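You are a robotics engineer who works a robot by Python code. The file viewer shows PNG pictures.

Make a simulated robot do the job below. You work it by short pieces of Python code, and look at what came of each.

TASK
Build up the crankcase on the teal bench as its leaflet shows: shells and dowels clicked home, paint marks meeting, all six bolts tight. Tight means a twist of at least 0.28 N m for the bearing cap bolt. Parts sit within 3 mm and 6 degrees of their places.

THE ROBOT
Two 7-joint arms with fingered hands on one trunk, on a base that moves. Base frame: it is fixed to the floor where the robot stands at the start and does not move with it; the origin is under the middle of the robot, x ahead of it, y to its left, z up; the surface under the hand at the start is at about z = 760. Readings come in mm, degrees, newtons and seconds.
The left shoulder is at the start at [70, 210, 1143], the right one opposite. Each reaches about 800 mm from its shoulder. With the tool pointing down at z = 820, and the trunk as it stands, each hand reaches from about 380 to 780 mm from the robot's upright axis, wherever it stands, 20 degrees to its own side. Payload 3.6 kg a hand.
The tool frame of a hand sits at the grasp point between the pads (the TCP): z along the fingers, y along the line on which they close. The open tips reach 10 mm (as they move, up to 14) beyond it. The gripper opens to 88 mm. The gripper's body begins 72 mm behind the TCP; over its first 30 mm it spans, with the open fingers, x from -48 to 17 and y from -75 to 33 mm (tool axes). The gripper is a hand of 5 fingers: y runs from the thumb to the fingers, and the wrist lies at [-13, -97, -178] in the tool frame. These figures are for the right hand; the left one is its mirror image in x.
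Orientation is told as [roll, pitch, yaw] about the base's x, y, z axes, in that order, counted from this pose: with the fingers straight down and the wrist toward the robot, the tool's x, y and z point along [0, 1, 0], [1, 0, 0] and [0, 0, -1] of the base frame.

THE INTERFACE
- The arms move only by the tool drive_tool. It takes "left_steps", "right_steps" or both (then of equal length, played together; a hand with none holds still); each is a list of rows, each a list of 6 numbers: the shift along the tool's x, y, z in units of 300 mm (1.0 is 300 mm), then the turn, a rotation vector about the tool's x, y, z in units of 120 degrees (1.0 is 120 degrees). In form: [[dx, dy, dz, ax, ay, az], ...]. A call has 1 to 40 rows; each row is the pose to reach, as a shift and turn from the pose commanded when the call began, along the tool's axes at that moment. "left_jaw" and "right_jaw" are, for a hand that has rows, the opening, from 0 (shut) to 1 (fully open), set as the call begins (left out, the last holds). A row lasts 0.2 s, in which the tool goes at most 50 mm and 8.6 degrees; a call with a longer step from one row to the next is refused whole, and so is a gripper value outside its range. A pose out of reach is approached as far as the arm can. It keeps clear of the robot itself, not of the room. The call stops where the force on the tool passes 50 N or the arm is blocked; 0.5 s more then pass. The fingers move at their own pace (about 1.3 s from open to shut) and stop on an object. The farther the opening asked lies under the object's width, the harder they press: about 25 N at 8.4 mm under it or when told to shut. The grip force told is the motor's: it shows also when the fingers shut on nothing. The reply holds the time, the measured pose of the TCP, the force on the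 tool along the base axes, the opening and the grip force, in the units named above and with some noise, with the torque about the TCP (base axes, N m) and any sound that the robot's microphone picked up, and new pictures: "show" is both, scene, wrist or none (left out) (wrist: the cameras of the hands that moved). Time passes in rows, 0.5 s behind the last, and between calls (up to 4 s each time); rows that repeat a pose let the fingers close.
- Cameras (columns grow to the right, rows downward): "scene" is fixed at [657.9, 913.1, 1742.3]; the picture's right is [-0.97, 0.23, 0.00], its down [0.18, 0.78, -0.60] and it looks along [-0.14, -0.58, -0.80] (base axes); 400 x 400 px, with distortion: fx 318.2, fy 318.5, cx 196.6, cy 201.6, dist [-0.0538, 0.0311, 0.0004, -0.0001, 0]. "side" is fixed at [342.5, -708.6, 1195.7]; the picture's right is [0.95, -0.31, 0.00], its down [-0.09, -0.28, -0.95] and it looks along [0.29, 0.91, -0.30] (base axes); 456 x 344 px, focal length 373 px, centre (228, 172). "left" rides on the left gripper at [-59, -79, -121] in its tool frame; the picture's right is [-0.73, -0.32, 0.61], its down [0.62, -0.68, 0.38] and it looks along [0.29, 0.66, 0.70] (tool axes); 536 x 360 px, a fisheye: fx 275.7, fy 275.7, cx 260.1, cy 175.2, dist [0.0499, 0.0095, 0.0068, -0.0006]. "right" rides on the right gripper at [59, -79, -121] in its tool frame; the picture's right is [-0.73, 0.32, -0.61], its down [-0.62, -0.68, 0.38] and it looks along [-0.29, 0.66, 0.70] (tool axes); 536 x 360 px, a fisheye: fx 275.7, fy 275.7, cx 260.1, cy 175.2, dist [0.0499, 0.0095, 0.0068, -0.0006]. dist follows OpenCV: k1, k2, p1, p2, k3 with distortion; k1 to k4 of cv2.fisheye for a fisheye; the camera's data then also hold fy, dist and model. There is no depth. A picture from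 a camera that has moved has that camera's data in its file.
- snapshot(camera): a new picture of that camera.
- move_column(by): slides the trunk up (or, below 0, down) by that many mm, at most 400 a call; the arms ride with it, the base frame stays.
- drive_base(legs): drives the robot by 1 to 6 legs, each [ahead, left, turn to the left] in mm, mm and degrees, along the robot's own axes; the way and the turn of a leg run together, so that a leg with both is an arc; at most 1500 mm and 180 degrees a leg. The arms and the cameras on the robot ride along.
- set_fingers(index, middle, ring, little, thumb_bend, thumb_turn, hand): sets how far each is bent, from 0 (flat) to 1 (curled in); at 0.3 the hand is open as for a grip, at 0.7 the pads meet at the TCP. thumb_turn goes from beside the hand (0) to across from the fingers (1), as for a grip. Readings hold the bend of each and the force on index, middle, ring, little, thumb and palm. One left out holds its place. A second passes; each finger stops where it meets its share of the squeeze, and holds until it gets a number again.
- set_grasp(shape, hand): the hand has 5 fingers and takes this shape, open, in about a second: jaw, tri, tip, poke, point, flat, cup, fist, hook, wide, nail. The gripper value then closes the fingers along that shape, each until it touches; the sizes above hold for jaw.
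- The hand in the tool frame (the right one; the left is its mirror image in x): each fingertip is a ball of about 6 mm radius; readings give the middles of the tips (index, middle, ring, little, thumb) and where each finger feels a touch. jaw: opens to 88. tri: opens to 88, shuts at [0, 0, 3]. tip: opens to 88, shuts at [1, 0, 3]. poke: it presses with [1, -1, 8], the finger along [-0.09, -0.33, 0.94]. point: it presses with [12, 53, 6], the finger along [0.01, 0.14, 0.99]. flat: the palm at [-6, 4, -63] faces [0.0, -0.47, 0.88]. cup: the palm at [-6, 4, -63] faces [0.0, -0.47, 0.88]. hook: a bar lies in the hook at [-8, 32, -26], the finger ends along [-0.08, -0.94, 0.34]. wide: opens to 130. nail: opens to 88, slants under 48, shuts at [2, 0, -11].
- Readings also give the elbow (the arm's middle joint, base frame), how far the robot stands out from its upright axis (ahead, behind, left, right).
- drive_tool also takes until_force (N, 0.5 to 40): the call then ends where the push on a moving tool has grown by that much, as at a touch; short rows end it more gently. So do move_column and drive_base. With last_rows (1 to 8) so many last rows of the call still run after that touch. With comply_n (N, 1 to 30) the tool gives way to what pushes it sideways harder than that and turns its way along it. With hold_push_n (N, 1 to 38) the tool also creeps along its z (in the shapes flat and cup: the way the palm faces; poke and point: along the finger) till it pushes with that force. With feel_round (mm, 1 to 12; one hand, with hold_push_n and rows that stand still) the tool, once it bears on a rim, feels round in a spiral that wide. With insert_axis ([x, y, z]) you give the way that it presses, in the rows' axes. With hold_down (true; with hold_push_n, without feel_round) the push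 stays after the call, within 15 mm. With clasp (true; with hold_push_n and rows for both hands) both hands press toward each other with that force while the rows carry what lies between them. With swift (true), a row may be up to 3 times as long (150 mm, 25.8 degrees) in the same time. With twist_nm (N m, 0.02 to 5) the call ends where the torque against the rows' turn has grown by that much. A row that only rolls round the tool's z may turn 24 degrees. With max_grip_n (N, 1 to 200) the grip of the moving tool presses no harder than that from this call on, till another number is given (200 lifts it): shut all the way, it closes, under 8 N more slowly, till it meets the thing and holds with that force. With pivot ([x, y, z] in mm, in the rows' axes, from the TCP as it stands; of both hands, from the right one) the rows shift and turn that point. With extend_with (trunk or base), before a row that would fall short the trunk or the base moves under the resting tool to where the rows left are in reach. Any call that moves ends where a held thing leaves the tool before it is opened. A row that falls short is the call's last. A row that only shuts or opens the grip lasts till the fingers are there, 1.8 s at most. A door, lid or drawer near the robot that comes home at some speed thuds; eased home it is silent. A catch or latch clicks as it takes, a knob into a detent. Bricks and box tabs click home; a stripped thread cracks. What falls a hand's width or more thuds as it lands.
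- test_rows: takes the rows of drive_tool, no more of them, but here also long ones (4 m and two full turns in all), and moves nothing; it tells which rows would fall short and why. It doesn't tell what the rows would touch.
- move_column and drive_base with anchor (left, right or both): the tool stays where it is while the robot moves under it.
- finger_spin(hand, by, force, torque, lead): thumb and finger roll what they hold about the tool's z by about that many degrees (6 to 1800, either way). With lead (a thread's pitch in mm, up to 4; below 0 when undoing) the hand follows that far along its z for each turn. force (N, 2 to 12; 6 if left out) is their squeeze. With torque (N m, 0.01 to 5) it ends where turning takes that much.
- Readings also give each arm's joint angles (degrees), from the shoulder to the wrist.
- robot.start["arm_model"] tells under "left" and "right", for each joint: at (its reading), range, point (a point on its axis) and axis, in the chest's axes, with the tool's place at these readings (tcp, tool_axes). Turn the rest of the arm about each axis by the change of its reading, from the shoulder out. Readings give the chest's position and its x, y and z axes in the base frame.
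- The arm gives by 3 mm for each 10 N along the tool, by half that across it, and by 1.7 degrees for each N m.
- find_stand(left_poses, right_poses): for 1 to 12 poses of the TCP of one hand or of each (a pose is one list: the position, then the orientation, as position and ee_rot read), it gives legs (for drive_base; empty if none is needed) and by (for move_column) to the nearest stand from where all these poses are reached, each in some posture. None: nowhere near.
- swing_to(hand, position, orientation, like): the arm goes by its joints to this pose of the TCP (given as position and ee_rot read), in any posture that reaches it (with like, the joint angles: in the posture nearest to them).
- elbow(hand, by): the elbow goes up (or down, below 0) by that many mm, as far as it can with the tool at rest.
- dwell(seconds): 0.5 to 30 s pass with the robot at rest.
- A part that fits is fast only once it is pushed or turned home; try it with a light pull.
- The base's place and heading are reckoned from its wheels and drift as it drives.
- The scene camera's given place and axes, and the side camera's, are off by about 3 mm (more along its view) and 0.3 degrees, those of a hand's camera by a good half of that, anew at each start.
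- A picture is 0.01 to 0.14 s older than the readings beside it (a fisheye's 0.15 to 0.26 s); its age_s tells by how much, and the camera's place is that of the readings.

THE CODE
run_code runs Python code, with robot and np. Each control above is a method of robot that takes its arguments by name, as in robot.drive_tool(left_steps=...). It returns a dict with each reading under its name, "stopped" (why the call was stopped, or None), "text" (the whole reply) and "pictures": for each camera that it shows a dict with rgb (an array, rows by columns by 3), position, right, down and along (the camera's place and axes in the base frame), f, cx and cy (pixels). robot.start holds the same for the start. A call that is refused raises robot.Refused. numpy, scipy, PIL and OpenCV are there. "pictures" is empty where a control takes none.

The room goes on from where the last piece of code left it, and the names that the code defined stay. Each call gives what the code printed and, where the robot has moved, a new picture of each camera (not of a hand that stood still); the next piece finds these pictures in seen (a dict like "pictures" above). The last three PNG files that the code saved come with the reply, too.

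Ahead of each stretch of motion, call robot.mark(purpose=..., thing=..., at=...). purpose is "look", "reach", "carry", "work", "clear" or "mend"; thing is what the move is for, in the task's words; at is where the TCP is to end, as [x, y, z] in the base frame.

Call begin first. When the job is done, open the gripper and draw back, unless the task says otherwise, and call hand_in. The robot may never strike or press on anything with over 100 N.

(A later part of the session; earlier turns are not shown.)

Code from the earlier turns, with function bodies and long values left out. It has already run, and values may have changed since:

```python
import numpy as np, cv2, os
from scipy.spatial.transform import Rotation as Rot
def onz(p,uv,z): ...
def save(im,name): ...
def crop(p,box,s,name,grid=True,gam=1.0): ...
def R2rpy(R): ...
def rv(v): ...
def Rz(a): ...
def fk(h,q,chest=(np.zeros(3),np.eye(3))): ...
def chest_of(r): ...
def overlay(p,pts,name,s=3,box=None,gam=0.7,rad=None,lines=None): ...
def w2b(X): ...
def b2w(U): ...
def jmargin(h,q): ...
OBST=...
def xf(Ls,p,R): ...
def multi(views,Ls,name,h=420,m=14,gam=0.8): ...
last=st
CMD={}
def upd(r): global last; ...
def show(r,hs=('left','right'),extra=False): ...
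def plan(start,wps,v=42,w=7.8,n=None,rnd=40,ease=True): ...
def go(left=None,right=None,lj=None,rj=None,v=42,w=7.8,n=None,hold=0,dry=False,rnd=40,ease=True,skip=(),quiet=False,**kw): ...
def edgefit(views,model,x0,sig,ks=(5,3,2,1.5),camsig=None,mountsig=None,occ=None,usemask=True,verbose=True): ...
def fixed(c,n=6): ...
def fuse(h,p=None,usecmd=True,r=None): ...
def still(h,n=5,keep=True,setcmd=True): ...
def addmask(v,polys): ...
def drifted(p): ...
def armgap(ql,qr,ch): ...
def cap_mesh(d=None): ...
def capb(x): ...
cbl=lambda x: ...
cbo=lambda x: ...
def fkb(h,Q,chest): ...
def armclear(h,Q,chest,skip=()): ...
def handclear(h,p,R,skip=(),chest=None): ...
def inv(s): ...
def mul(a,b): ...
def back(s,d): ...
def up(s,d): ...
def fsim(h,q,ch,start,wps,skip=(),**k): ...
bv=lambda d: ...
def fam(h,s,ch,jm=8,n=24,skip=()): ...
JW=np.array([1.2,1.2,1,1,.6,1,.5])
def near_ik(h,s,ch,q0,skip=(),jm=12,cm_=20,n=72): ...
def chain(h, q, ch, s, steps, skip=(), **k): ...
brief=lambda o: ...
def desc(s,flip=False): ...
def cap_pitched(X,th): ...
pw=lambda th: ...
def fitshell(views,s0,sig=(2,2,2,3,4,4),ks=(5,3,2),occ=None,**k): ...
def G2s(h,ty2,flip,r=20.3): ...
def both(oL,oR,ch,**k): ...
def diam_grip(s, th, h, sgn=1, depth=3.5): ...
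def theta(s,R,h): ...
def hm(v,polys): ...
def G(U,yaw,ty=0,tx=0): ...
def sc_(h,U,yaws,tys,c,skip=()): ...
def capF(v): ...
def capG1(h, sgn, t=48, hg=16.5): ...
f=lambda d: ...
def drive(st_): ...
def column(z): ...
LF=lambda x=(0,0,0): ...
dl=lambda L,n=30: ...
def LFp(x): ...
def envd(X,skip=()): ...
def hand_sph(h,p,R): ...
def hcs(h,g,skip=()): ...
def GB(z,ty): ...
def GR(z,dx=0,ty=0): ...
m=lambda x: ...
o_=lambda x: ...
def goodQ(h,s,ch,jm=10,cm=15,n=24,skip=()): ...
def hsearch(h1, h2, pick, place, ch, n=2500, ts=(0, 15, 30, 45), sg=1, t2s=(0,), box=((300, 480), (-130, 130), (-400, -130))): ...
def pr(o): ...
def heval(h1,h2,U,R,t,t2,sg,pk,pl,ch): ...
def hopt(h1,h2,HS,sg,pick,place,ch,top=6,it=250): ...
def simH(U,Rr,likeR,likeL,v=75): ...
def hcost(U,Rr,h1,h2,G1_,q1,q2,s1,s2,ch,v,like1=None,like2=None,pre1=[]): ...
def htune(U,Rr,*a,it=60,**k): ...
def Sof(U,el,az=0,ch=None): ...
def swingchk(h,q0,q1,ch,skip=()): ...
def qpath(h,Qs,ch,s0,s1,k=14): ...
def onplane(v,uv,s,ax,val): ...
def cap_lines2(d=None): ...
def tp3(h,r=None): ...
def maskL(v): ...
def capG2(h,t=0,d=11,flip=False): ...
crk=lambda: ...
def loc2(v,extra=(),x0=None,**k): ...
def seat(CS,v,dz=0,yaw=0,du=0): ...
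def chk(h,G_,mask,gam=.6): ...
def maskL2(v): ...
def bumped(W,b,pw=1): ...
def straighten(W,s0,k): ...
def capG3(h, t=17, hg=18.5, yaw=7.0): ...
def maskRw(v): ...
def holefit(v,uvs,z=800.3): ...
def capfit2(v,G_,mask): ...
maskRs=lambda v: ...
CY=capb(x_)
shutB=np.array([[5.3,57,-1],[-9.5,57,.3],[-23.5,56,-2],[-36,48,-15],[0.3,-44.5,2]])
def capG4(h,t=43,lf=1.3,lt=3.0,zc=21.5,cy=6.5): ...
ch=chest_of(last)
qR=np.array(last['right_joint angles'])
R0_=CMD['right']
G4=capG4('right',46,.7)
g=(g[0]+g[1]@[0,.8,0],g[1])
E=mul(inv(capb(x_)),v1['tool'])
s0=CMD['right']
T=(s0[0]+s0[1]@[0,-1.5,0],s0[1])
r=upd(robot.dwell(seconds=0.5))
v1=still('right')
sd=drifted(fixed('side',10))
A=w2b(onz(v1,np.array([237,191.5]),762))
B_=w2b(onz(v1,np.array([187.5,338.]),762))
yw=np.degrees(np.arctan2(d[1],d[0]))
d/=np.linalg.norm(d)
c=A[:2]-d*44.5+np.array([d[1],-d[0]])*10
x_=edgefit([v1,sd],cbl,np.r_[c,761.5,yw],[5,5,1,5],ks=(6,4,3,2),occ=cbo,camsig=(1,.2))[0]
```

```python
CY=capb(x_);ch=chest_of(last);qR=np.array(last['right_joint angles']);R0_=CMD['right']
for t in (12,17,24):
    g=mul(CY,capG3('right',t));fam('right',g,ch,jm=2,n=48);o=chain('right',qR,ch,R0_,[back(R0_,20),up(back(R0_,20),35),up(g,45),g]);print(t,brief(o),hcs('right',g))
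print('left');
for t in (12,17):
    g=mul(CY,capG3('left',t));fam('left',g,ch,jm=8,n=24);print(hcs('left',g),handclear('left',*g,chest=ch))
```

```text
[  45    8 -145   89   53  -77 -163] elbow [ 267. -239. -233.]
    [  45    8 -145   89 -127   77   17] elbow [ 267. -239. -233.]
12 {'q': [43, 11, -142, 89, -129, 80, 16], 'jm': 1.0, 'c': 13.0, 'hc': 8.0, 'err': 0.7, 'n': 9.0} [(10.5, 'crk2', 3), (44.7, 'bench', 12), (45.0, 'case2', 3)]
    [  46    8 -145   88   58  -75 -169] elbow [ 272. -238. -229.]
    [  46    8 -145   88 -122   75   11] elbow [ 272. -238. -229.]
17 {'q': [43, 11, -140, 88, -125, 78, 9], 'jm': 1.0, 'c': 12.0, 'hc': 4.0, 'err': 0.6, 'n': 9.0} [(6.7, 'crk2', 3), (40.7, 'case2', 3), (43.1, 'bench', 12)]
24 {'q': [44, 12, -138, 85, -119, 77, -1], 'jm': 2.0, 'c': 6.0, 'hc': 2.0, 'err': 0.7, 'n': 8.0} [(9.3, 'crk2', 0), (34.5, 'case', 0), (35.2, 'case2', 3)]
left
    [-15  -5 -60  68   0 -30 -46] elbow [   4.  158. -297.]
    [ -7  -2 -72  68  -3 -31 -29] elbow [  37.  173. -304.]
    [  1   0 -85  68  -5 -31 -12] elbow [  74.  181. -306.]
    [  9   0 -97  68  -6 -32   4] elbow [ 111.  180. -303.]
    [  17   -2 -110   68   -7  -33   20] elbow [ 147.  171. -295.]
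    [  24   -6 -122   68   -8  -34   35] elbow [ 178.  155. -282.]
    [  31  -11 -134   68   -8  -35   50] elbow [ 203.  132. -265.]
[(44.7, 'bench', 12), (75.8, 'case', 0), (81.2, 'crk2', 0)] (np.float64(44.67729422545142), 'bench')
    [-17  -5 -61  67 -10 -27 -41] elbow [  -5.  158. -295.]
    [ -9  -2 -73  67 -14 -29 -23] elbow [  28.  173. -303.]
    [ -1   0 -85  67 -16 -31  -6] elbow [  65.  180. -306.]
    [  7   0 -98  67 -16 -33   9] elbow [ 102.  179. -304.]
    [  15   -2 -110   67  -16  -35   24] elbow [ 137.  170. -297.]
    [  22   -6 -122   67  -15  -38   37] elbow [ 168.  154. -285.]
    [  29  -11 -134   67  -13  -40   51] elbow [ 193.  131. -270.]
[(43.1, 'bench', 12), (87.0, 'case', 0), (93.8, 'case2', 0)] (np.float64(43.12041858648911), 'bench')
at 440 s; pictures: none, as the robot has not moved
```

```python
qL=np.array(last['left_joint angles']);G3L=capG3('left',17,18.5,7.5)
gY=mul(CY,G3L);hovY=up(gY,60);qYh=near_ik('left',hovY,ch,np.array([15,0,-108,80,-15,-38,25.]));print(qYh.round())
swingchk('left',qL,qYh,ch)
def LR(U,el,az,qp,sp,v,bump=(0,0,0),k=.4,likeL=(20,35,-62,102,45,43,92)):
    S=Sof(U,el,az,ch);P1_=mul(S,G3L);P2_=mul(S,capG2('right'))
    Q2,m2=goodQ('right',back(P2_,80),ch);kk=Q2[:,5]<0 if len(Q2) else []
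    if not np.any(kk): return None
    q2=Q2[kk][np.linalg.norm((Q2[kk]-[70,50,-85,110,90,-45,0])*JW,axis=1).argmin()]
    qH=near_ik('left',P1_,ch,np.array(likeL,float))
    if qH is None: return None
    W=bumped(straighten(qpath('left',[qp,(qp+qH)/2,qH],ch,sp,P1_),sp,k),bump);o1=fsim('left',qp,ch,sp,W,rnd=10);o1['W']=W
    F=mul(capF(v),capG2('right'));o2=chain('right',q2,ch,back(P2_,80),[P2_,back(P2_,15),('j',up(F,90)),up(F,9)],skip=('crk','crk2'))
    return (o1['n']+o2['n']+sum(max(0,16-o['jm']) for o in (o1,o2))+.3*max(0,40-min(o1['c'],o1['hc'])),U,el,az,bump,o1,q2,o2)
res=[]
for U in ((440,10,-200),(440,-40,-220),(400,-20,-230),(470,-30,-230)):
  for el in (-25,-38):
    for az in (-20,0):
      for bump in ((0,0,40),(40,-60,60)):
        r_=LR(U,el,az,qYh,hovY,0,bump)
        if r_: res.append(r_)
for r_ in sorted(res,key=lambda a:a[0])[:5]: print(r_[:5],'\n   ',brief(r_[5]),r_[6].round(),'\n   ',brief(r_[7]))
```

```text
[  18.    2. -109.   85.  -10.  -47.   16.]
[ 128.   12. 1283.] (263.2, 'sup1', 13) 215 [245.] 280
[ 146.  -12. 1246.] (234.1, 'sup1', 13) 218 [244.] 247
[ 160.  -36. 1206.] (209.4, 'sup1', 13) 209 [238.] 221
[ 169.  -60. 1164.] (190.9, 'sup1', 13) 191 [226.] 190
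[ 172.  -83. 1119.] (165.7, 'leaf', 13) 166 [199.] 159
[ 167. -106. 1073.] (130.0, 'crk', 3) 130 [151.] 139
[ 155. -129. 1027.] (86.2, 'crk', 3) 86 [108.] 124
[ 135. -153.  982.] (47.4, 'crk', 3) 47 [72.] 96
[ 106. -177.  941.] (27.3, 'crk2', 3) 27 [43.] 93
[  69. -201.  904.] (6.8, 'crk2', 2) 7 [24.] 89
[  25. -226.  874.] (13.0, 'crk2', 1) 13 [26.] 106
[ -24. -251.  852.] (54.2, 'crk2', 1) 54 [52.] 92
[ -78. -276.  839.] (101.6, 'bench', 12) 78 [74.] 79
(34.0, (440, -40, -220), -38, -20, (0, 0, 40)) 
    {'q': [47, 31, -94, 89, 54, 55, 105], 'jm': 26.0, 'c': 60.0, 'hc': 44.0, 'err': 0.6, 'n': 22.0} [ 43.  71. -48. 129. 117. -28. -42.] 
    {'q': [35, 29, -86, 116, 22, -55, 25], 'jm': 16.0, 'c': 81.0, 'hc': 57.0, 'err': 0.9, 'n': 12.0}
(34.0, (440, -40, -220), -38, -20, (40, -60, 60)) 
    {'q': [49, 31, -96, 89, 56, 57, 104], 'jm': 24.0, 'c': 63.0, 'hc': 65.0, 'err': 0.5, 'n': 22.0} [ 43.  71. -48. 129. 117. -28. -42.] 
    {'q': [35, 29, -86, 116, 22, -55, 25], 'jm': 16.0, 'c': 81.0, 'hc': 57.0, 'err': 0.9, 'n': 12.0}
(34.0, (470, -30, -230), -38, -20, (40, -60, 60)) 
    {'q': [52, 28, -99, 80, 56, 61, 110], 'jm': 20.0, 'c': 60.0, 'hc': 62.0, 'err': 0.5, 'n': 22.0} [ 50.  66. -56. 122. 118. -28. -44.] 
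    {'q': [41, 29, -92, 116, 21, -53, 31], 'jm': 16.0, 'c': 82.0, 'hc': 58.0, 'err': 0.7, 'n': 12.0}
(35.0, (440, 10, -200), -25, -20, (0, 0, 40)) 
    {'q': [44, 35, -91, 91, 55, 65, 113], 'jm': 16.0, 'c': 56.0, 'hc': 41.0, 'err': 0.6, 'n': 24.0} [ 69.  54. -62. 128.  87. -44.   0.] 
    {'q': [39, 29, -91, 116, 22, -54, 29], 'jm': 16.0, 'c': 82.0, 'hc': 60.0, 'err': 0.4, 'n': 11.0}
(35.2, (470, -30, -230), -38, -20, (0, 0, 40)) 
    {'q': [50, 28, -96, 80, 54, 60, 111], 'jm': 21.0, 'c': 53.0, 'hc': 36.0, 'err': 0.6, 'n': 22.0} [ 50.  66. -56. 122. 118. -28. -44.] 
    {'q': [41, 29, -92, 116, 21, -53, 31], 'jm': 16.0, 'c': 82.0, 'hc': 58.0, 'err': 0.7, 'n': 12.0}
at 440 s; pictures: none, as the robot has not moved
```

```python
import inspect
sc=fixed('scene',6);sd=fixed('side',6)
vr=still('right',4);vl=still('left',4)
save(np.hstack([crop(sc,(60,100,360,400),3,None,gam=.8),np.pad(crop(sd,(0,0,456,344),2,None,gam=.8),((0,212),(0,0),(0,0)))]),'a.png')
save(np.hstack([crop(vl,(0,0,536,360),2,None,gam=.7)[:, :900],crop(vr,(0,0,536,360),2,None,gam=.7)[:, :900]]),'b.png')
show(last,('left','right'),True)
```

```text
t 439.7 stopped: None
left pos [ 585.9  337.8 1280.7] bench [ 130.8   15.4 1280.7] rot [-0.1, -22.0, -62.8] F [-0.6, -0.1, -0.4] T [0.01, 0.01, 0.0] w 38.7 gf 0.2 ff [0.0, 0.0, 0.1, 0.0, 0.0, 0.0] 
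   q [97.5, 44.3, -97.7, 108.3, -38.1, 43.8, 120.7] clear 215.0 self
   tips [[-5.1, 26.0, 2.9], [9.1, 26.1, 3.1], [23.7, 25.5, 0.2], [36.7, 27.5, -9.5], [-0.2, -27.1, 3.0]] bend [0.52, 0.52, 0.52, 0.52, 0.52, 1.0]
right pos [474.2  -4.9 778.4] bench [ -51.8 -295.4  778.4] rot [-46.1, 1.4, -72.5] F [0.6, -0.1, 0.1] T [-0.01, -0.01, 0.03] w 71.8 gf 0.0 ff [0.1, 0.0, 0.0, 0.1, 0.1, 0.1] 
   q [40.4, 20.9, -124.6, 66.4, -89.0, 75.2, -30.1] clear 27.0 crk2
   tips [[4.6, 41.1, 3.0], [-9.3, 41.2, 3.1], [-23.5, 41.9, 0.8], [-36.7, 41.9, -12.8], [-0.1, -43.2, 2.5]] bend [0.38, 0.38, 0.37, 0.38, 0.37, 0.98]
   left_mean force : [-0.28, 0.07, 0.29]
   right_mean force : [0.25, -0.33, 0.06]
   _dw : True
at 440 s; pictures: a.png, b.png
```

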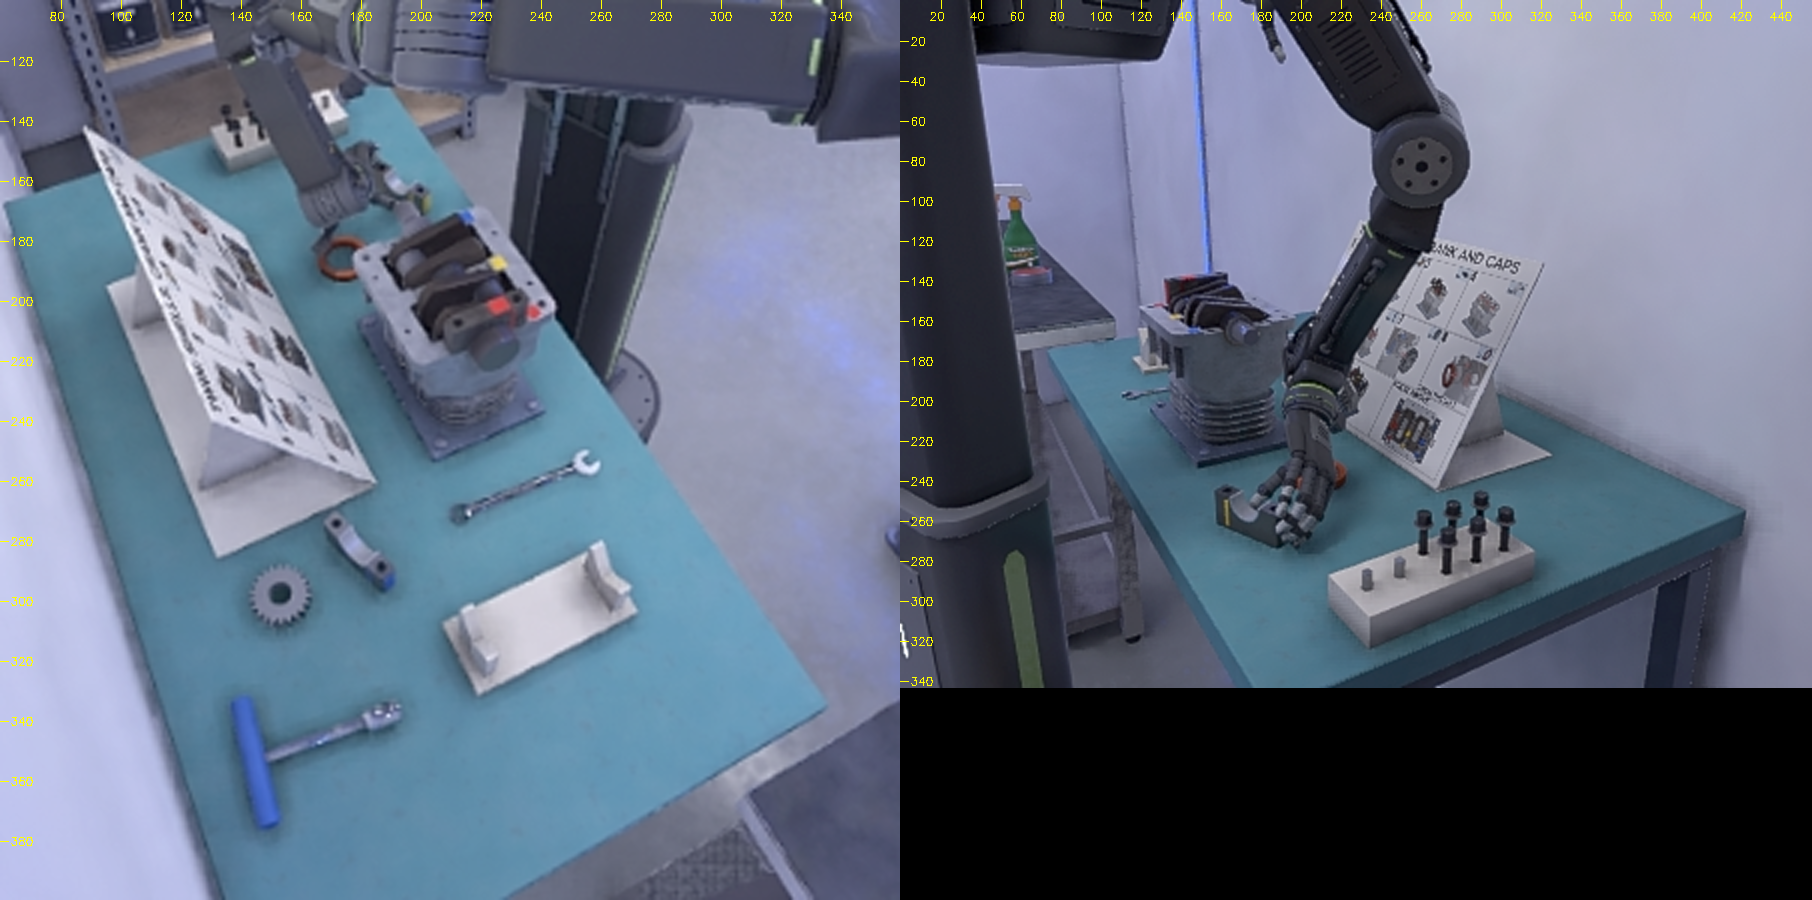

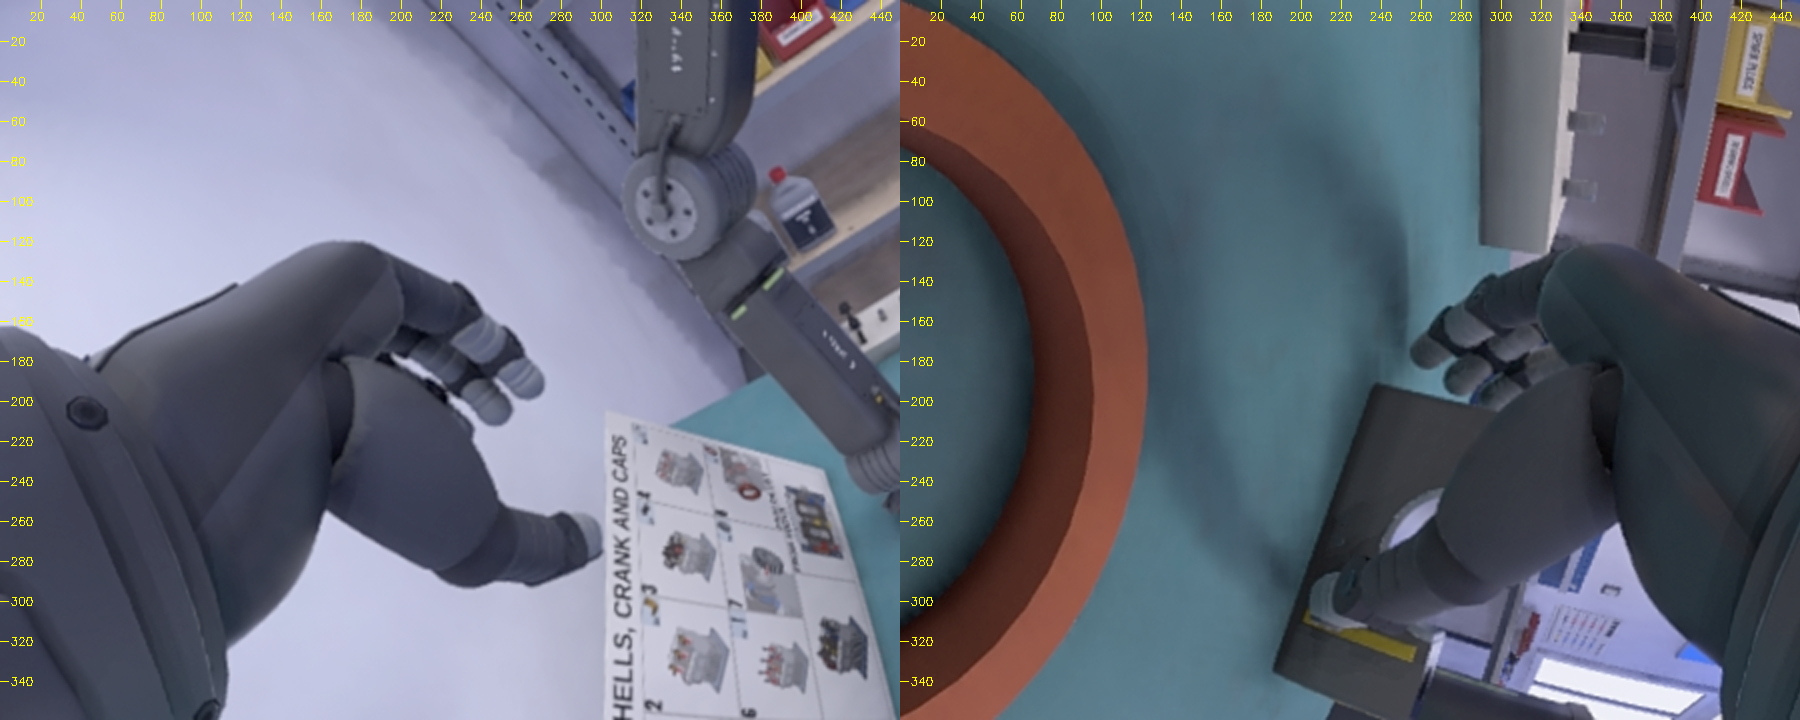

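```python
ch=chest_of(last);print(ch[0],w2b(ch[0]))
OBST['capR']=([-47,64,930],[47,86,970])
res=LR((440,-40,-220),-38,-20,np.array(qYh,float),hovY,0,(40,-60,60))
print(res[0],brief(res[5]),res[6].round(),brief(res[7]))
S=Sof((440,-40,-220),-38,-20,ch);P1=mul(S,G3L);P2=mul(S,capG2('right'));q2=res[6]
for s in (S,P1,P2,back(P2,80),hovY,gY): desc(s)
qR=np.array(last['right_joint angles']);qL=np.array(last['left_joint angles'])
s0=CMD['right'];W=[back(s0,25),up(back(s0,40),110)]
o=fsim('right',qR,ch,s0,W);print(brief(o))
swingchk('right',o['q'],q2,ch)
print(x_,CY)
```

```text
[ 251.    75.9 1402.1] [-252.47222499 -168.55523633 1402.1       ]
34.0 {'q': [49, 31, -96, 89, 56, 57, 104], 'jm': 24.0, 'c': 58.0, 'hc': 60.0, 'err': 0.5, 'n': 22.0} [ 43.  71. -48. 129. 117. -28. -42.] {'q': [35, 29, -86, 116, 22, -55, 25], 'jm': 16.0, 'c': 81.0, 'hc': 39.0, 'err': 0.9, 'n': 12.0}
[ 163.   -19.9 1181. ] yaw,pitch,roll [ 4.9  0.1 37.9]
[ 160.5  -27.7 1200.1] yaw,pitch,roll [-72.4  54.3  10.3]
[ 164.7  -38.5 1204.9] yaw,pitch,roll [-1.751e+02 -1.000e-01  1.421e+02]
[ 169.   -87.5 1268. ] yaw,pitch,roll [-1.751e+02 -1.000e-01  1.421e+02]
[ -78.  -278.3  840.7] yaw,pitch,roll [  17.8  -16.9 -177.7]
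[ -78.  -278.3  780.7] yaw,pitch,roll [  17.8  -16.9 -177.7]
{'q': [63, 34, -131, 101, -84, 80, -17], 'jm': 1.0, 'c': 33.0, 'hc': 34.0, 'err': 0.7, 'n': 5.0}
[ -22. -299.  914.] (84.9, 'crk2', 0) 85 [83.] 138
[ -65. -227.  949.] (73.2, 'crk2', 3) 73 [95.] 111
[ -75. -150.  997.] (55.4, 'crk2', 11) 55 [113.] 71
[ -53.  -82. 1051.] (82.0, 'crk2', 3) 82 [136.] 85
[  -6.  -31. 1101.] (106.2, 'crk', 3) 106 [149.] 133
[ 5.500e+01 -1.000e+00  1.143e+03] (129.9, 'crk', 3) 130 [152.] 176
[ 116.    9. 1174.] (155.8, 'sup2', 0) 156 [154.] 216
[ 169.    3. 1194.] (156.8, 'sup2', 0) 157 [155.] 200
[ 206.  -13. 1206.] (160.3, 'sup2', 0) 160 [159.] 177
[ 223.  -32. 1214.] (166.8, 'sup2', 0) 167 [165.] 171
[ 221.  -51. 1225.] (176.6, 'sup2', 0) 177 [175.] 185
[ 202.  -70. 1243.] (190.3, 'sup2', 0) 174 [189.] 215
[ 170.  -88. 1269.] (202.6, 'wall', 0) 164 [201.] 260
[ -71.43650162 -278.72071505  761.82885286  -64.3959948 ] (array([451.45597496,   7.14123371, 800.32885286]), array([[ 6.15567327e-01, -7.88084301e-01, -9.65124917e-17],
       [-7.88084301e-01, -6.15567327e-01, -7.53852556e-17],
       [ 0.00000000e+00,  1.22464680e-16, -1.00000000e+00]]))
at 440 s; pictures: none, as the robot has not moved
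```

```python
best=[]
for hz in (120,160,200,240):
    s=up(gY,hz);q=near_ik('left',s,ch,np.array(qYh,float));print(hz,q.round(),jmargin('left',q[None]),armclear('left',q[None],ch))
    t=np.linspace(0,1,17);Q=qL+(q-qL)*t[:,None];p,R,_=fkb('left',Q,ch)
    print('  ',min(handclear('left',p[i],R[i],(),ch)[0] for i in range(17)),min(min(v.min() for v in envd(p[i][None]).values()) for i in range(17)),armclear('left',Q,ch).min())
for b in [(0,0,0),(-30,-40,60),(0,-60,80),(30,-80,80)]:
  for k in (0,.4):
    W=bumped(straighten(qpath('left',[qL,(qL+qYh)/2,qYh],ch,CMD['left'],hovY),CMD['left'],k),b);o=fsim('left',qL,ch,CMD['left'],W,rnd=10)
    print(b,k,brief(o),round(min(min(v.min() for v in envd(w[0][None]).values()) for w in W)))
```

```text
120 [  20.    4. -107.   99.   -6.  -58.   12.] [22.77893046] [76.93283236]
   50.964663580586105 96.05743745406257 67.7206722758353
160 [  20.    4. -105.  106.   -4.  -65.    9.] [15.53267987] [59.9189867]
   61.666219544313265 105.6669941672131 59.91898669903105
200 [-13.   3. -77. 113. -12. -69. -29.] [12.18214402] [19.63420237]
   21.396097024623003 124.11748395835774 19.63420237104799
240 [-33.  -6. -65. 119. -18. -71. -53.] [10.22006594] [-20.73896457]
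   -18.976982369963736 157.26912990351116 -20.73896457187348
(0, 0, 0) 0 {'q': [43, -17, -142, 85, -3, -51, 59], 'jm': 5.0, 'c': 24.0, 'hc': 13.0, 'err': 0.3, 'n': 17.0} 81
(0, 0, 0) 0.4 {'q': [43, -17, -143, 85, -3, -51, 60], 'jm': 4.0, 'c': 45.0, 'hc': 27.0, 'err': 0.4, 'n': 16.0} 66
(-30, -40, 60) 0 {'q': [45, -20, -146, 85, -2, -51, 65], 'jm': 1.0, 'c': 53.0, 'hc': 49.0, 'err': 0.6, 'n': 17.0} 81
(-30, -40, 60) 0.4 {'q': [46, -20, -146, 85, -2, -51, 65], 'jm': 1.0, 'c': 53.0, 'hc': 62.0, 'err': 0.9, 'n': 16.0} 81
(0, -60, 80) 0 {'q': [46, -20, -147, 85, -2, -51, 66], 'jm': 0.0, 'c': 53.0, 'hc': 66.0, 'err': 0.5, 'n': 18.0} 81
(0, -60, 80) 0.4 {'q': [46, -20, -147, 85, -2, -51, 66], 'jm': 0.0, 'c': 53.0, 'hc': 66.0, 'err': 0.7, 'n': 17.0} 81
(30, -80, 80) 0 {'q': [46, -21, -147, 85, -2, -51, 66], 'jm': 0.0, 'c': 53.0, 'hc': 67.0, 'err': 0.9, 'n': 19.0} 81
(30, -80, 80) 0.4 {'q': [46, -21, -147, 85, -2, -51, 66], 'jm': 0.0, 'c': 53.0, 'hc': 71.0, 'err': 0.8, 'n': 18.0} 81
at 440 s; pictures: none, as the robot has not moved
```

```python
qL1=near_ik('left',up(gY,120),ch,np.array(qYh,float))
QLs=qL+(qL1-qL)*np.linspace(0,1,9)[:,None]
s0=CMD['right'];Wr=[back(s0,25),(s0[0]+bv([35,-25,95]),s0[1]@rv([0,15,0]))]
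for ty in (-15,0,15):
    Wr=[back(s0,25),(s0[0]+bv([35,-25,100]),s0[1]@rv([0,ty,0]))];o=fsim('right',qR,ch,s0,Wr);print(ty,brief(o))
Wr=[back(s0,25),(s0[0]+bv([35,-25,100]),s0[1]@rv([0,-15,0]))];qr1=fsim('right',qR,ch,s0,Wr)['q']
out=[]
B=back(P2,80)
for u in (60,120,180):
  for v in (-330,-260,-200):
    for z in (1200,1280):
      for yw in (0,-15,-30):
        s=(b2w([u,v,z]),Rz(yw)@B[1]);q=near_ik('right',s,ch,q2,n=24)
        if q is None or q[5]>-5: continue
        jm=min(jmargin('right',q[None])[0],q[3]-12)
        if jm<12: continue
        g=min(armgap(a,q,ch) for a in QLs)
        Q=qr1+(q-qr1)*np.linspace(0,1,9)[:,None];p,R,_=fkb('right',Q,ch)
        g2=min(armgap(qL,a,ch) for a in Q);hc=min(handclear('right',p[i],R[i],(),ch)[0] for i in range(9))
        dev=max(np.linalg.norm(np.cross(pp-p[0],(p[-1]-p[0])/np.linalg.norm(p[-1]-p[0]))) for pp in p)
        out.append((round(np.linalg.norm(s[0]-B[0])),u,v,z,yw,q.round().astype(int).tolist(),round(jm),round(g),round(g2),round(hc),round(dev)))
for o in sorted(out)[:30]: print(o)
print(min(armgap(a,q2,ch) for a in QLs))
```

```text
-15 {'q': [58, 28, -136, 80, -70, 81, -43], 'jm': 0.0, 'c': 32.0, 'hc': 33.0, 'err': 0.4, 'n': 5.0}
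0 {'q': [57, 35, -130, 94, -88, 79, -23], 'jm': 2.0, 'c': 32.0, 'hc': 33.0, 'err': 0.4, 'n': 5.0}
15 {'q': [58, 37, -131, 105, -103, 76, -2], 'jm': 5.0, 'c': 31.0, 'hc': 33.0, 'err': 0.5, 'n': 5.0}
(114, 180, -200, 1280, 0, [-7, 57, 19, 127, 120, -61, -47], 17, 142, 145, 10, 295)
(132, 180, -200, 1200, 0, [-20, 66, 10, 123, 131, -47, -71], 21, 100, 201, 10, 261)
(243, 180, -330, 1280, -15, [111, 123, -110, 126, 147, -54, -72], 17, 250, 289, 13, 258)
(248, 120, -330, 1280, 0, [111, 125, -109, 128, 151, -68, -77], 13, 247, 289, 11, 300)
44.66633460136555
at 440 s; pictures: none, as the robot has not moved
```

```python
Wr=[back(s0,25),(s0[0]+bv([35,-25,100]),s0[1]@rv([0,15,0]))];qr1=fsim('right',qR,ch,s0,Wr)['q']
out=[]
rng=np.random.default_rng(0)
for it in range(260):
    q=q2+rng.uniform(-1,1,7)*[25,25,35,30,45,15,40]+[0,0,0,-15,-30,0,20]
    jm=min(jmargin('right',q[None])[0],q[3]-12)
    if jm<14 or q[5]>-15: continue
    g=min(armgap(a,q,ch) for a in QLs)
    if g<70: continue
    Q=qr1+(q-qr1)*np.linspace(0,1,9)[:,None];p,R,_=fkb('right',Q,ch)
    g2=min(armgap(qL,a,ch) for a in Q);hc=min(handclear('right',p[i],R[i],(),ch)[0] for i in range(9))
    if g2<60 or hc<55: continue
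    dev=max(np.linalg.norm(np.cross(pp-p[0],(p[-1]-p[0])/np.linalg.norm(p[-1]-p[0]))) for pp in p)
    L=np.linalg.norm(np.diff(p,axis=0),axis=1).sum()+np.linalg.norm(p[-1]-B[0])
    out.append((round(L),w2b(p[-1]).round().tolist(),q.round().astype(int).tolist(),round(jm),round(g),round(g2),round(hc),round(dev),round(np.degrees(Rot.from_matrix(R[-1]@B[1].T).magnitude()))))
for o in sorted(out)[:20]: print(o)
```

```text
(800, [255.0, -181.0, 1167.0], [51, 84, -72, 125, 74, -15, -2], 19, 89, 165, 60, 183, 30)
(844, [160.0, -232.0, 1086.0], [31, 88, -71, 119, 129, -21, 17], 25, 85, 249, 61, 184, 100)
(869, [246.0, -138.0, 1295.0], [56, 82, -59, 123, 126, -22, -33], 21, 126, 110, 61, 185, 21)
(904, [270.0, -274.0, 1138.0], [51, 94, -79, 130, 63, -17, -61], 14, 122, 219, 75, 198, 68)
(908, [237.0, -97.0, 1324.0], [59, 71, -53, 120, 119, -34, -41], 24, 103, 75, 59, 190, 8)
(935, [197.0, -42.0, 1356.0], [61, 60, -55, 114, 130, -35, -9], 30, 81, 64, 59, 178, 38)
(1002, [293.0, -214.0, 1312.0], [38, 92, -35, 124, 106, -26, -25], 20, 195, 139, 56, 211, 30)
(1025, [355.0, -261.0, 1273.0], [47, 93, -55, 125, 57, -18, -36], 19, 206, 163, 55, 207, 68)
(1043, [275.0, -109.0, 1362.0], [35, 63, -25, 111, 128, -33, -1], 33, 156, 92, 56, 226, 53)
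(1066, [294.0, -211.0, 1405.0], [68, 93, -51, 129, 87, -27, 1], 15, 246, 104, 63, 205, 38)
(1106, [351.0, -103.0, 1318.0], [24, 52, -19, 108, 116, -16, -44], 36, 151, 69, 55, 266, 39)
(1129, [318.0, -117.0, 1416.0], [44, 66, -28, 112, 108, -26, 16], 32, 207, 76, 57, 230, 53)
at 440 s; pictures: none, as the robot has not moved
```

```python
Wr=[back(s0,25),(s0[0]+bv([45,-35,150]),s0[1]@rv([8,20,0]))];o=fsim('right',qR,ch,s0,Wr);print(brief(o));qr1=o['q']
print(o['Q'].round())
qw=np.array([49,80,-58,125,110,-26,-32.]);pw,Rw,_,_=fk('right',qw,ch);sw=(pw,Rw);desc(sw)
swingchk('right',qr1,qw,ch)
Q=qr1+(qw-qr1)*np.linspace(0,1,9)[:,None]
print(min(armgap(a,qw,ch) for a in QLs),min(armgap(qL,a,ch) for a in Q))
print(brief(fsim('right',qw,ch,sw,[B])))
print([hcs('right',w)[0] for w in plan(s0,Wr)])
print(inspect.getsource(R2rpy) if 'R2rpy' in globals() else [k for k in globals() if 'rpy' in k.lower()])
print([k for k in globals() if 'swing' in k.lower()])
```

```text
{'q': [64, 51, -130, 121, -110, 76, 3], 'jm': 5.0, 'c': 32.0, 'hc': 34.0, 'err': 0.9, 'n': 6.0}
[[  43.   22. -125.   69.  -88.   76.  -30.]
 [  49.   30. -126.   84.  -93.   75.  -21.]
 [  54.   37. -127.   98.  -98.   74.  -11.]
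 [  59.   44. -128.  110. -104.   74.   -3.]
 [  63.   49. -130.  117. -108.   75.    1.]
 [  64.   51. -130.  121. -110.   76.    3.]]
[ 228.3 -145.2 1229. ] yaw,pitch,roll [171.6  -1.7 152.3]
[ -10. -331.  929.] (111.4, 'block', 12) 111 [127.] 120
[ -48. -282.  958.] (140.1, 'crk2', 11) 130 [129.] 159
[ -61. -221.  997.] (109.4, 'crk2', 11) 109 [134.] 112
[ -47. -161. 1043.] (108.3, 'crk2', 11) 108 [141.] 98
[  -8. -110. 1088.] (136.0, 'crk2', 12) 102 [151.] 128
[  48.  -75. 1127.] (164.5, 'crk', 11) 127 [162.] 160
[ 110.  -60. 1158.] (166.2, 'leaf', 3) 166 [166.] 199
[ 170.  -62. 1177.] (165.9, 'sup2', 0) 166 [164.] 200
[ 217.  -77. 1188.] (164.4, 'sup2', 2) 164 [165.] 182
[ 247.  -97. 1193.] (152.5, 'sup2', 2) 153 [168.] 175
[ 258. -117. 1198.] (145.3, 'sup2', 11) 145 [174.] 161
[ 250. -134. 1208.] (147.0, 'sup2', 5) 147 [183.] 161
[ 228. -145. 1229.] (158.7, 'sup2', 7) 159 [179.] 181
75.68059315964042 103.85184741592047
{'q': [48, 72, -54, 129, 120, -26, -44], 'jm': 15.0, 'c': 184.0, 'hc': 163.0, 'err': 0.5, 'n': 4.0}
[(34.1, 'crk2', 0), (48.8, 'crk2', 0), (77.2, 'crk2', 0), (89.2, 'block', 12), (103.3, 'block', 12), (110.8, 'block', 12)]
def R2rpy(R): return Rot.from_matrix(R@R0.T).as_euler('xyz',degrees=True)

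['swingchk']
at 440 s; pictures: none, as the robot has not moved
```

```python
def swing(h,s,like):
    r=upd(robot.swing_to(hand=h,position=[float(a) for a in s[0]],orientation=[float(a) for a in R2rpy(s[1])],like=[float(a) for a in like]));CMD[h]=s;CMD[h]=fuse(h);show(r,[h]);return r
robot.mark(purpose='clear',thing='yellow bearing cap',at=[float(a) for a in sw[0]])
r=go(right=Wr,rj=.42)
if not r['stopped']:
    swing('right',sw,qw)
    upd(robot.set_grasp(shape='jaw',hand='right'))
    print(last['right_fingertips'],last['right_gripper_width'])
```

```text
t 441.5 stopped: None
right pos [525.7 -29.7 926.8] bench [  -6.8 -330.6  926.8] rot [-26.4, 7.9, -77.4] F [-0.5, 0.2, 0.1] T [0.0, 0.0, 0.05] w 56.2 gf 0.0 ff [0.0, 0.1, 0.0, 0.0, 0.1, 0.1] 
   q [63.3, 51.7, -129.2, 120.8, -110.4, 75.9, 3.3] clear 109.0 block
   right joints allow a turn about the tool's z of : [210.0, -60.0]
t 446.2 stopped: None
right pos [ 716.3  201.9 1228.5] bench [ 229.  -145.3 1228.5] rot [1.9, -27.6, 93.0] F [-0.2, -1.0, 0.6] T [0.02, 0.0, -0.04] w 56.1 gf 0.1 ff [0.0, 0.0, 0.1, 0.0, 0.1, 0.0] 
   q [50.9, 80.7, -60.3, 125.5, 110.8, -25.3, -32.6] clear 160.0 sup2
[[4.9, 47.6, 2.3], [-9.8, 49.8, 2.9], [-22.6, 49.3, 0.1], [-36.3, 44.7, -14.1], [-0.8, -50.6, 1.6]] 82.2
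at 447 s; pictures: scene, right, side
```

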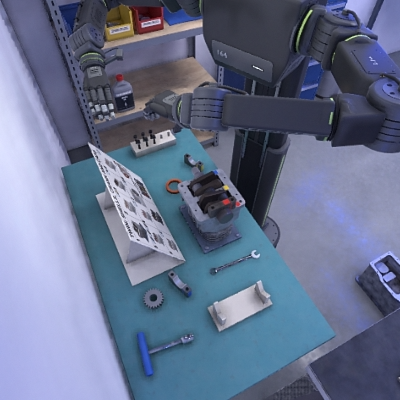

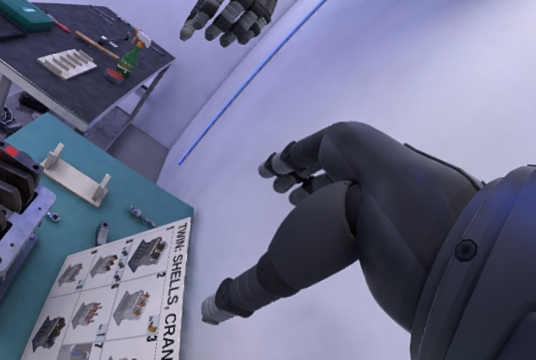

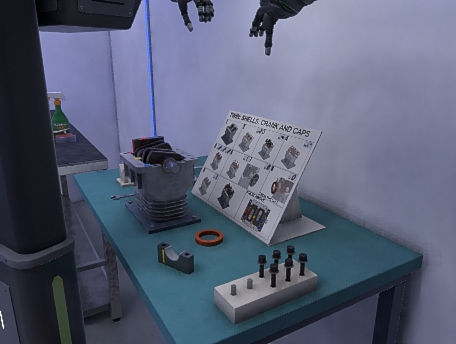

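```python
ch=chest_of(last);print(ch[0])
def mark(p,t,s): robot.mark(purpose=p,thing=t,at=[float(a) for a in (s[0] if isinstance(s,tuple) else s)])
qR=np.array(last['right_joint angles']);print(min(armgap(a,qR,ch) for a in QLs))
mark('reach','yellow bearing cap',gY)
swing('left',up(gY,120),qL1)
upd(robot.set_grasp(shape='wide',hand='left'))
go(left=[up(gY,45)],lj=.92)
v=still('left',6)
overlay(v,None,'a.png',3,(120,60,480,360),lines=cbl(x_));print(last['left_fingertips'],last['left_bend'])
```

```text
[ 252.    75.3 1403.6]
75.68039675633769
t 449.7 stopped: None
left pos [446.    5.7 900.6] bench [ -77.1 -279.   900.6] rot [17.1, 2.2, -59.1] F [0.5, -0.5, -0.3] T [-0.01, -0.01, 0.0] w 38.9 gf 0.2 ff [0.0, 0.0, 0.1, 0.0, 0.0, 0.1] 
   q [18.0, 4.0, -105.7, 99.0, -6.6, -58.6, 10.3] clear 75.0 self
t 451.9 stopped: None
left pos [444.2   5.2 826.6] bench [ -78.9 -279.1  826.6] rot [16.7, 2.1, -59.1] F [0.1, -0.1, 0.5] T [0.0, -0.01, 0.01] w 120.2 gf 0.1 ff [0.0, 0.0, 0.0, 0.0, 0.0, 0.0] 
   q [14.1, 2.0, -105.4, 81.7, -11.3, -44.1, 13.3] clear 75.0 self
   left joints allow a turn about the tool's z of : [40.0, -60.0]
[[-5.0, 64.5, -7.7], [8.3, 66.4, -7.0], [23.2, 65.9, -10.1], [36.5, 62.1, -28.1], [-0.4, -66.4, -8.6]] [0.18, 0.19, 0.17, 0.05, 0.0, 1.0]
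at 452 s; pictures: scene, left, side, a.png
```

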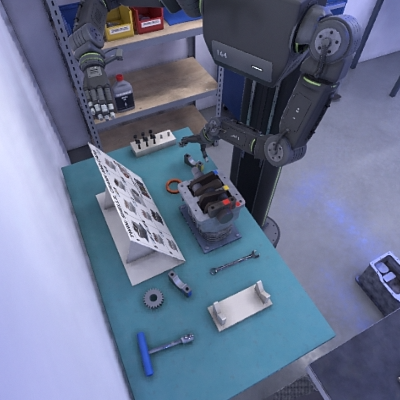

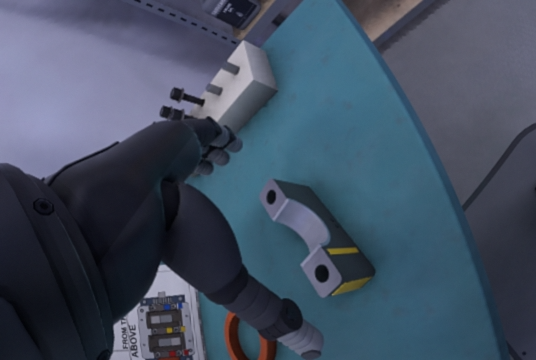

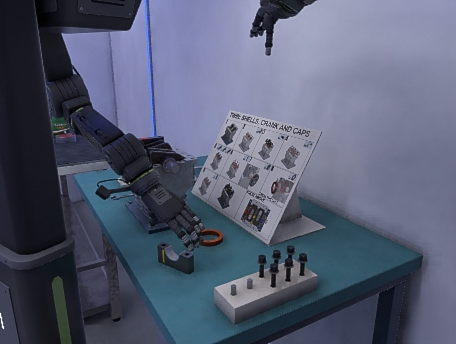

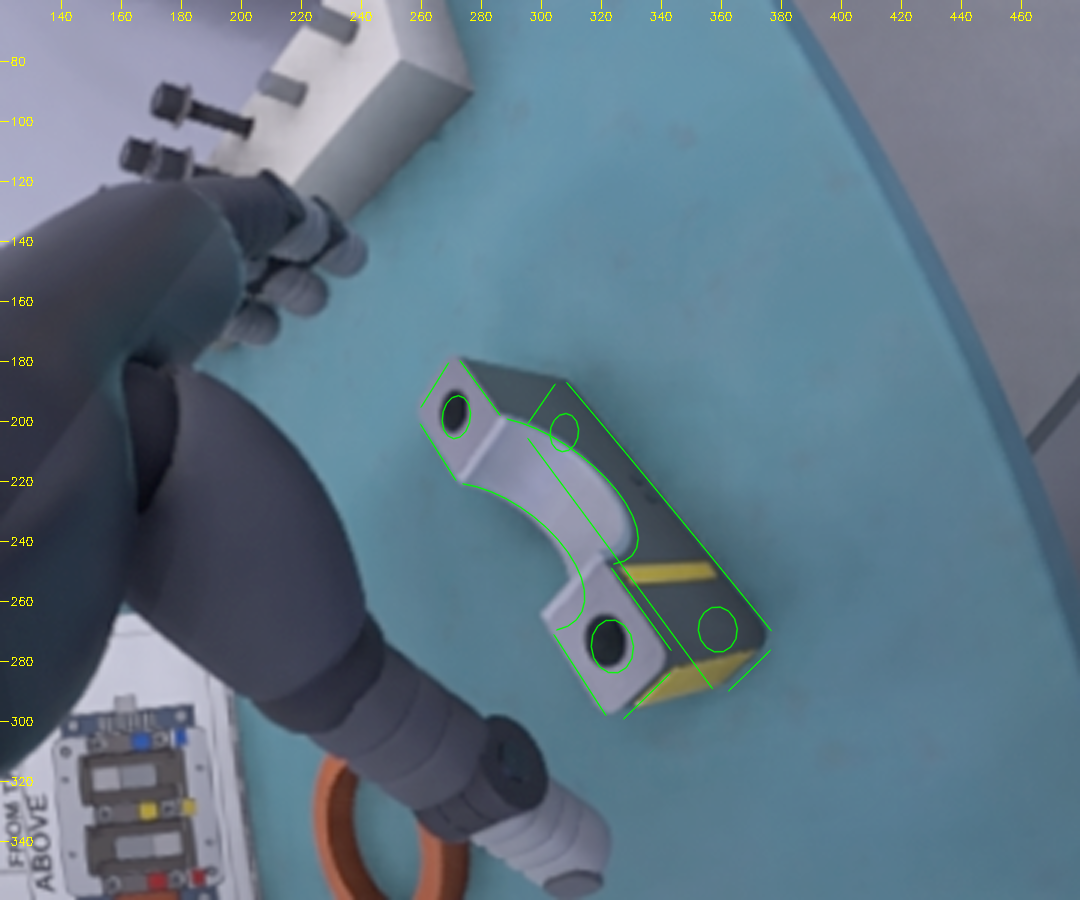

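```python
hm(v,[[(0,100),(245,115),(245,180),(255,260),(330,320),(330,360),(0,360)]])
xf_,_,_=edgefit([v],cbl,x_,[3,3,2,3],ks=(4,3,2,1.5),occ=lambda x:cap_mesh(None)*[.985,.93,1]@capb(x)[1].T+capb(x)[0])
overlay(v,None,'a.png',5,(240,160,400,320),lines=cbl(xf_))
CY=capb(xf_);gY=mul(CY,G3L);desc(gY)
Gi=inv(G3L);print('cap in tool',Gi[0].round(1),Gi[1].round(2))
tt=np.array([[-5,49,2],[9,50,3],[23,50,0],[36,48,-16],[0,-45,2.]])
print((tt@G3L[1].T+G3L[0]).round(1))
print((np.array(last['left_fingertips'])@G3L[1].T+G3L[0]).round(1))
```

```text
fit [ -70.72 -280.19  761.78  -65.16] sd [0.34 0.15 0.41 0.18] [(104, 0.24)]
[ -77.3 -279.7  780.6] yaw,pitch,roll [  17.   -16.9 -177.7]
cap in tool [ 11.6   1.7 -17.1] [[ 0.13 -0.95 -0.29]
 [ 0.99  0.12  0.04]
 [ 0.   -0.29  0.96]]
[[ 44.7  16.   24.9]
 [ 47.5   2.6  21.8]
 [ 49.3  -9.8  14.9]
 [ 49.1 -17.7  -4.2]
 [-47.9  -0.4  19.9]]
[[ 60.1  20.8  16.2]
 [ 63.7   8.2  13.1]
 [ 65.1  -5.    5.8]
 [ 63.1 -12.9 -15.4]
 [-69.1   0.4   9. ]]
at 452 s; pictures: a.png
```

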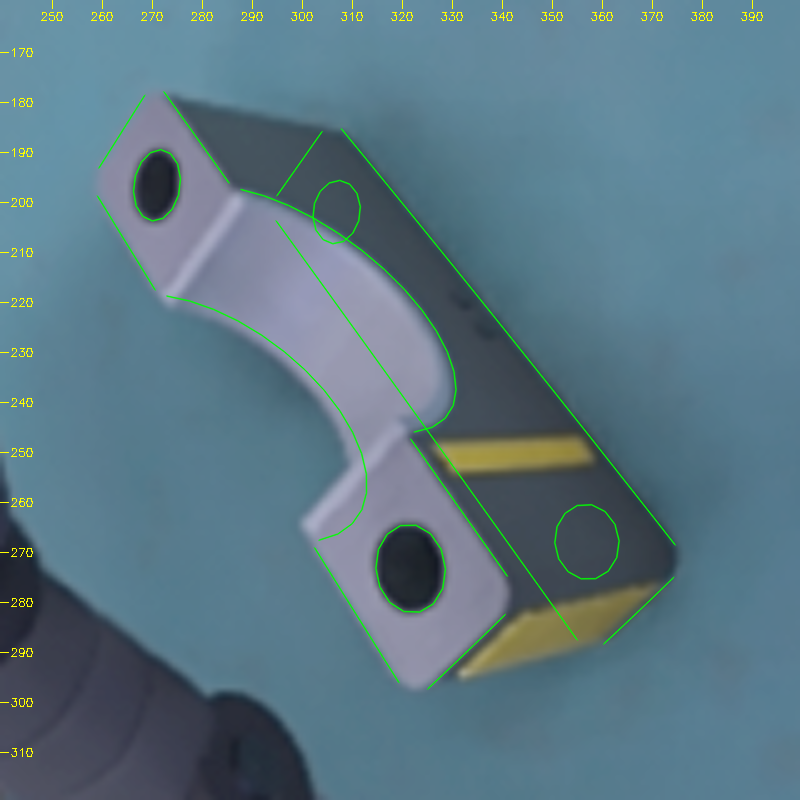

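```python
G3b=capG3('left',17,18.5,8.0);G3b=(G3b[0]+[-5.3,0,0],G3b[1])
gY=mul(CY,G3b);desc(gY)
r=go(left=[up(gY,20),gY],v=25,rnd=5,until_force=5)
def fing(h,**k):
    r=upd(robot.set_fingers(hand=h,**k));show(r,[h],True);return r
if not r['stopped']: fing('left',thumb_bend=.35)
v=still('left',6);Gc=mul(inv(CY),v['tool'])
print((np.array(last['left_fingertips'])@Gc[1].T+Gc[0]).round(1))
overlay(v,None,'a.png',4,(160,100,420,340),lines=cbl(xf_))
```

```text
[ -79.5 -274.8  780.6] yaw,pitch,roll [  16.5  -16.8 -177.6]
t 455.1 stopped: None
left pos [441.8   8.4 780.9] bench [ -80.6 -275.4  780.9] rot [16.9, 2.3, -60.4] F [-0.3, -0.7, 0.3] T [-0.01, -0.02, 0.04] w 119.4 gf 0.1 ff [0.0, 0.0, 0.0, 0.1, 0.0, 0.1] 
   q [11.9, -0.4, -105.0, 69.1, -14.5, -34.6, 14.5] clear 43.0 bench
   left joints allow a turn about the tool's z of : [20.0, -50.0]
t 456.5 stopped: None
left pos [442.2   9.1 780.5] bench [ -80.1 -274.8  780.5] rot [16.9, 2.3, -60.4] F [-0.7, 0.5, 0.7] T [-0.03, -0.01, 0.0] w 97.6 gf 0.1 ff [0.0, 0.0, 0.0, 0.0, 0.1, 0.0] 
   q [11.8, -0.4, -104.9, 69.0, -14.5, -34.4, 14.5] clear 43.0 bench
   tips [[-5.0, 64.5, -7.7], [8.3, 66.4, -7.0], [23.2, 65.9, -10.1], [36.5, 62.1, -28.1], [20.1, -44.3, -2.1]] bend [0.18, 0.19, 0.17, 0.05, 0.08, 1.0]
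   left_mean force : [-0.09, 0.26, 0.11]
   right_mean force : [-0.15, -0.1, -0.01]
[[ 53.6  21.3  17.1]
 [ 57.3   8.7  14. ]
 [ 58.9  -4.5   6.7]
 [ 57.  -12.4 -14.5]
 [-52.7 -18.6  11.5]]
at 457 s; pictures: scene, left, side, a.png
```

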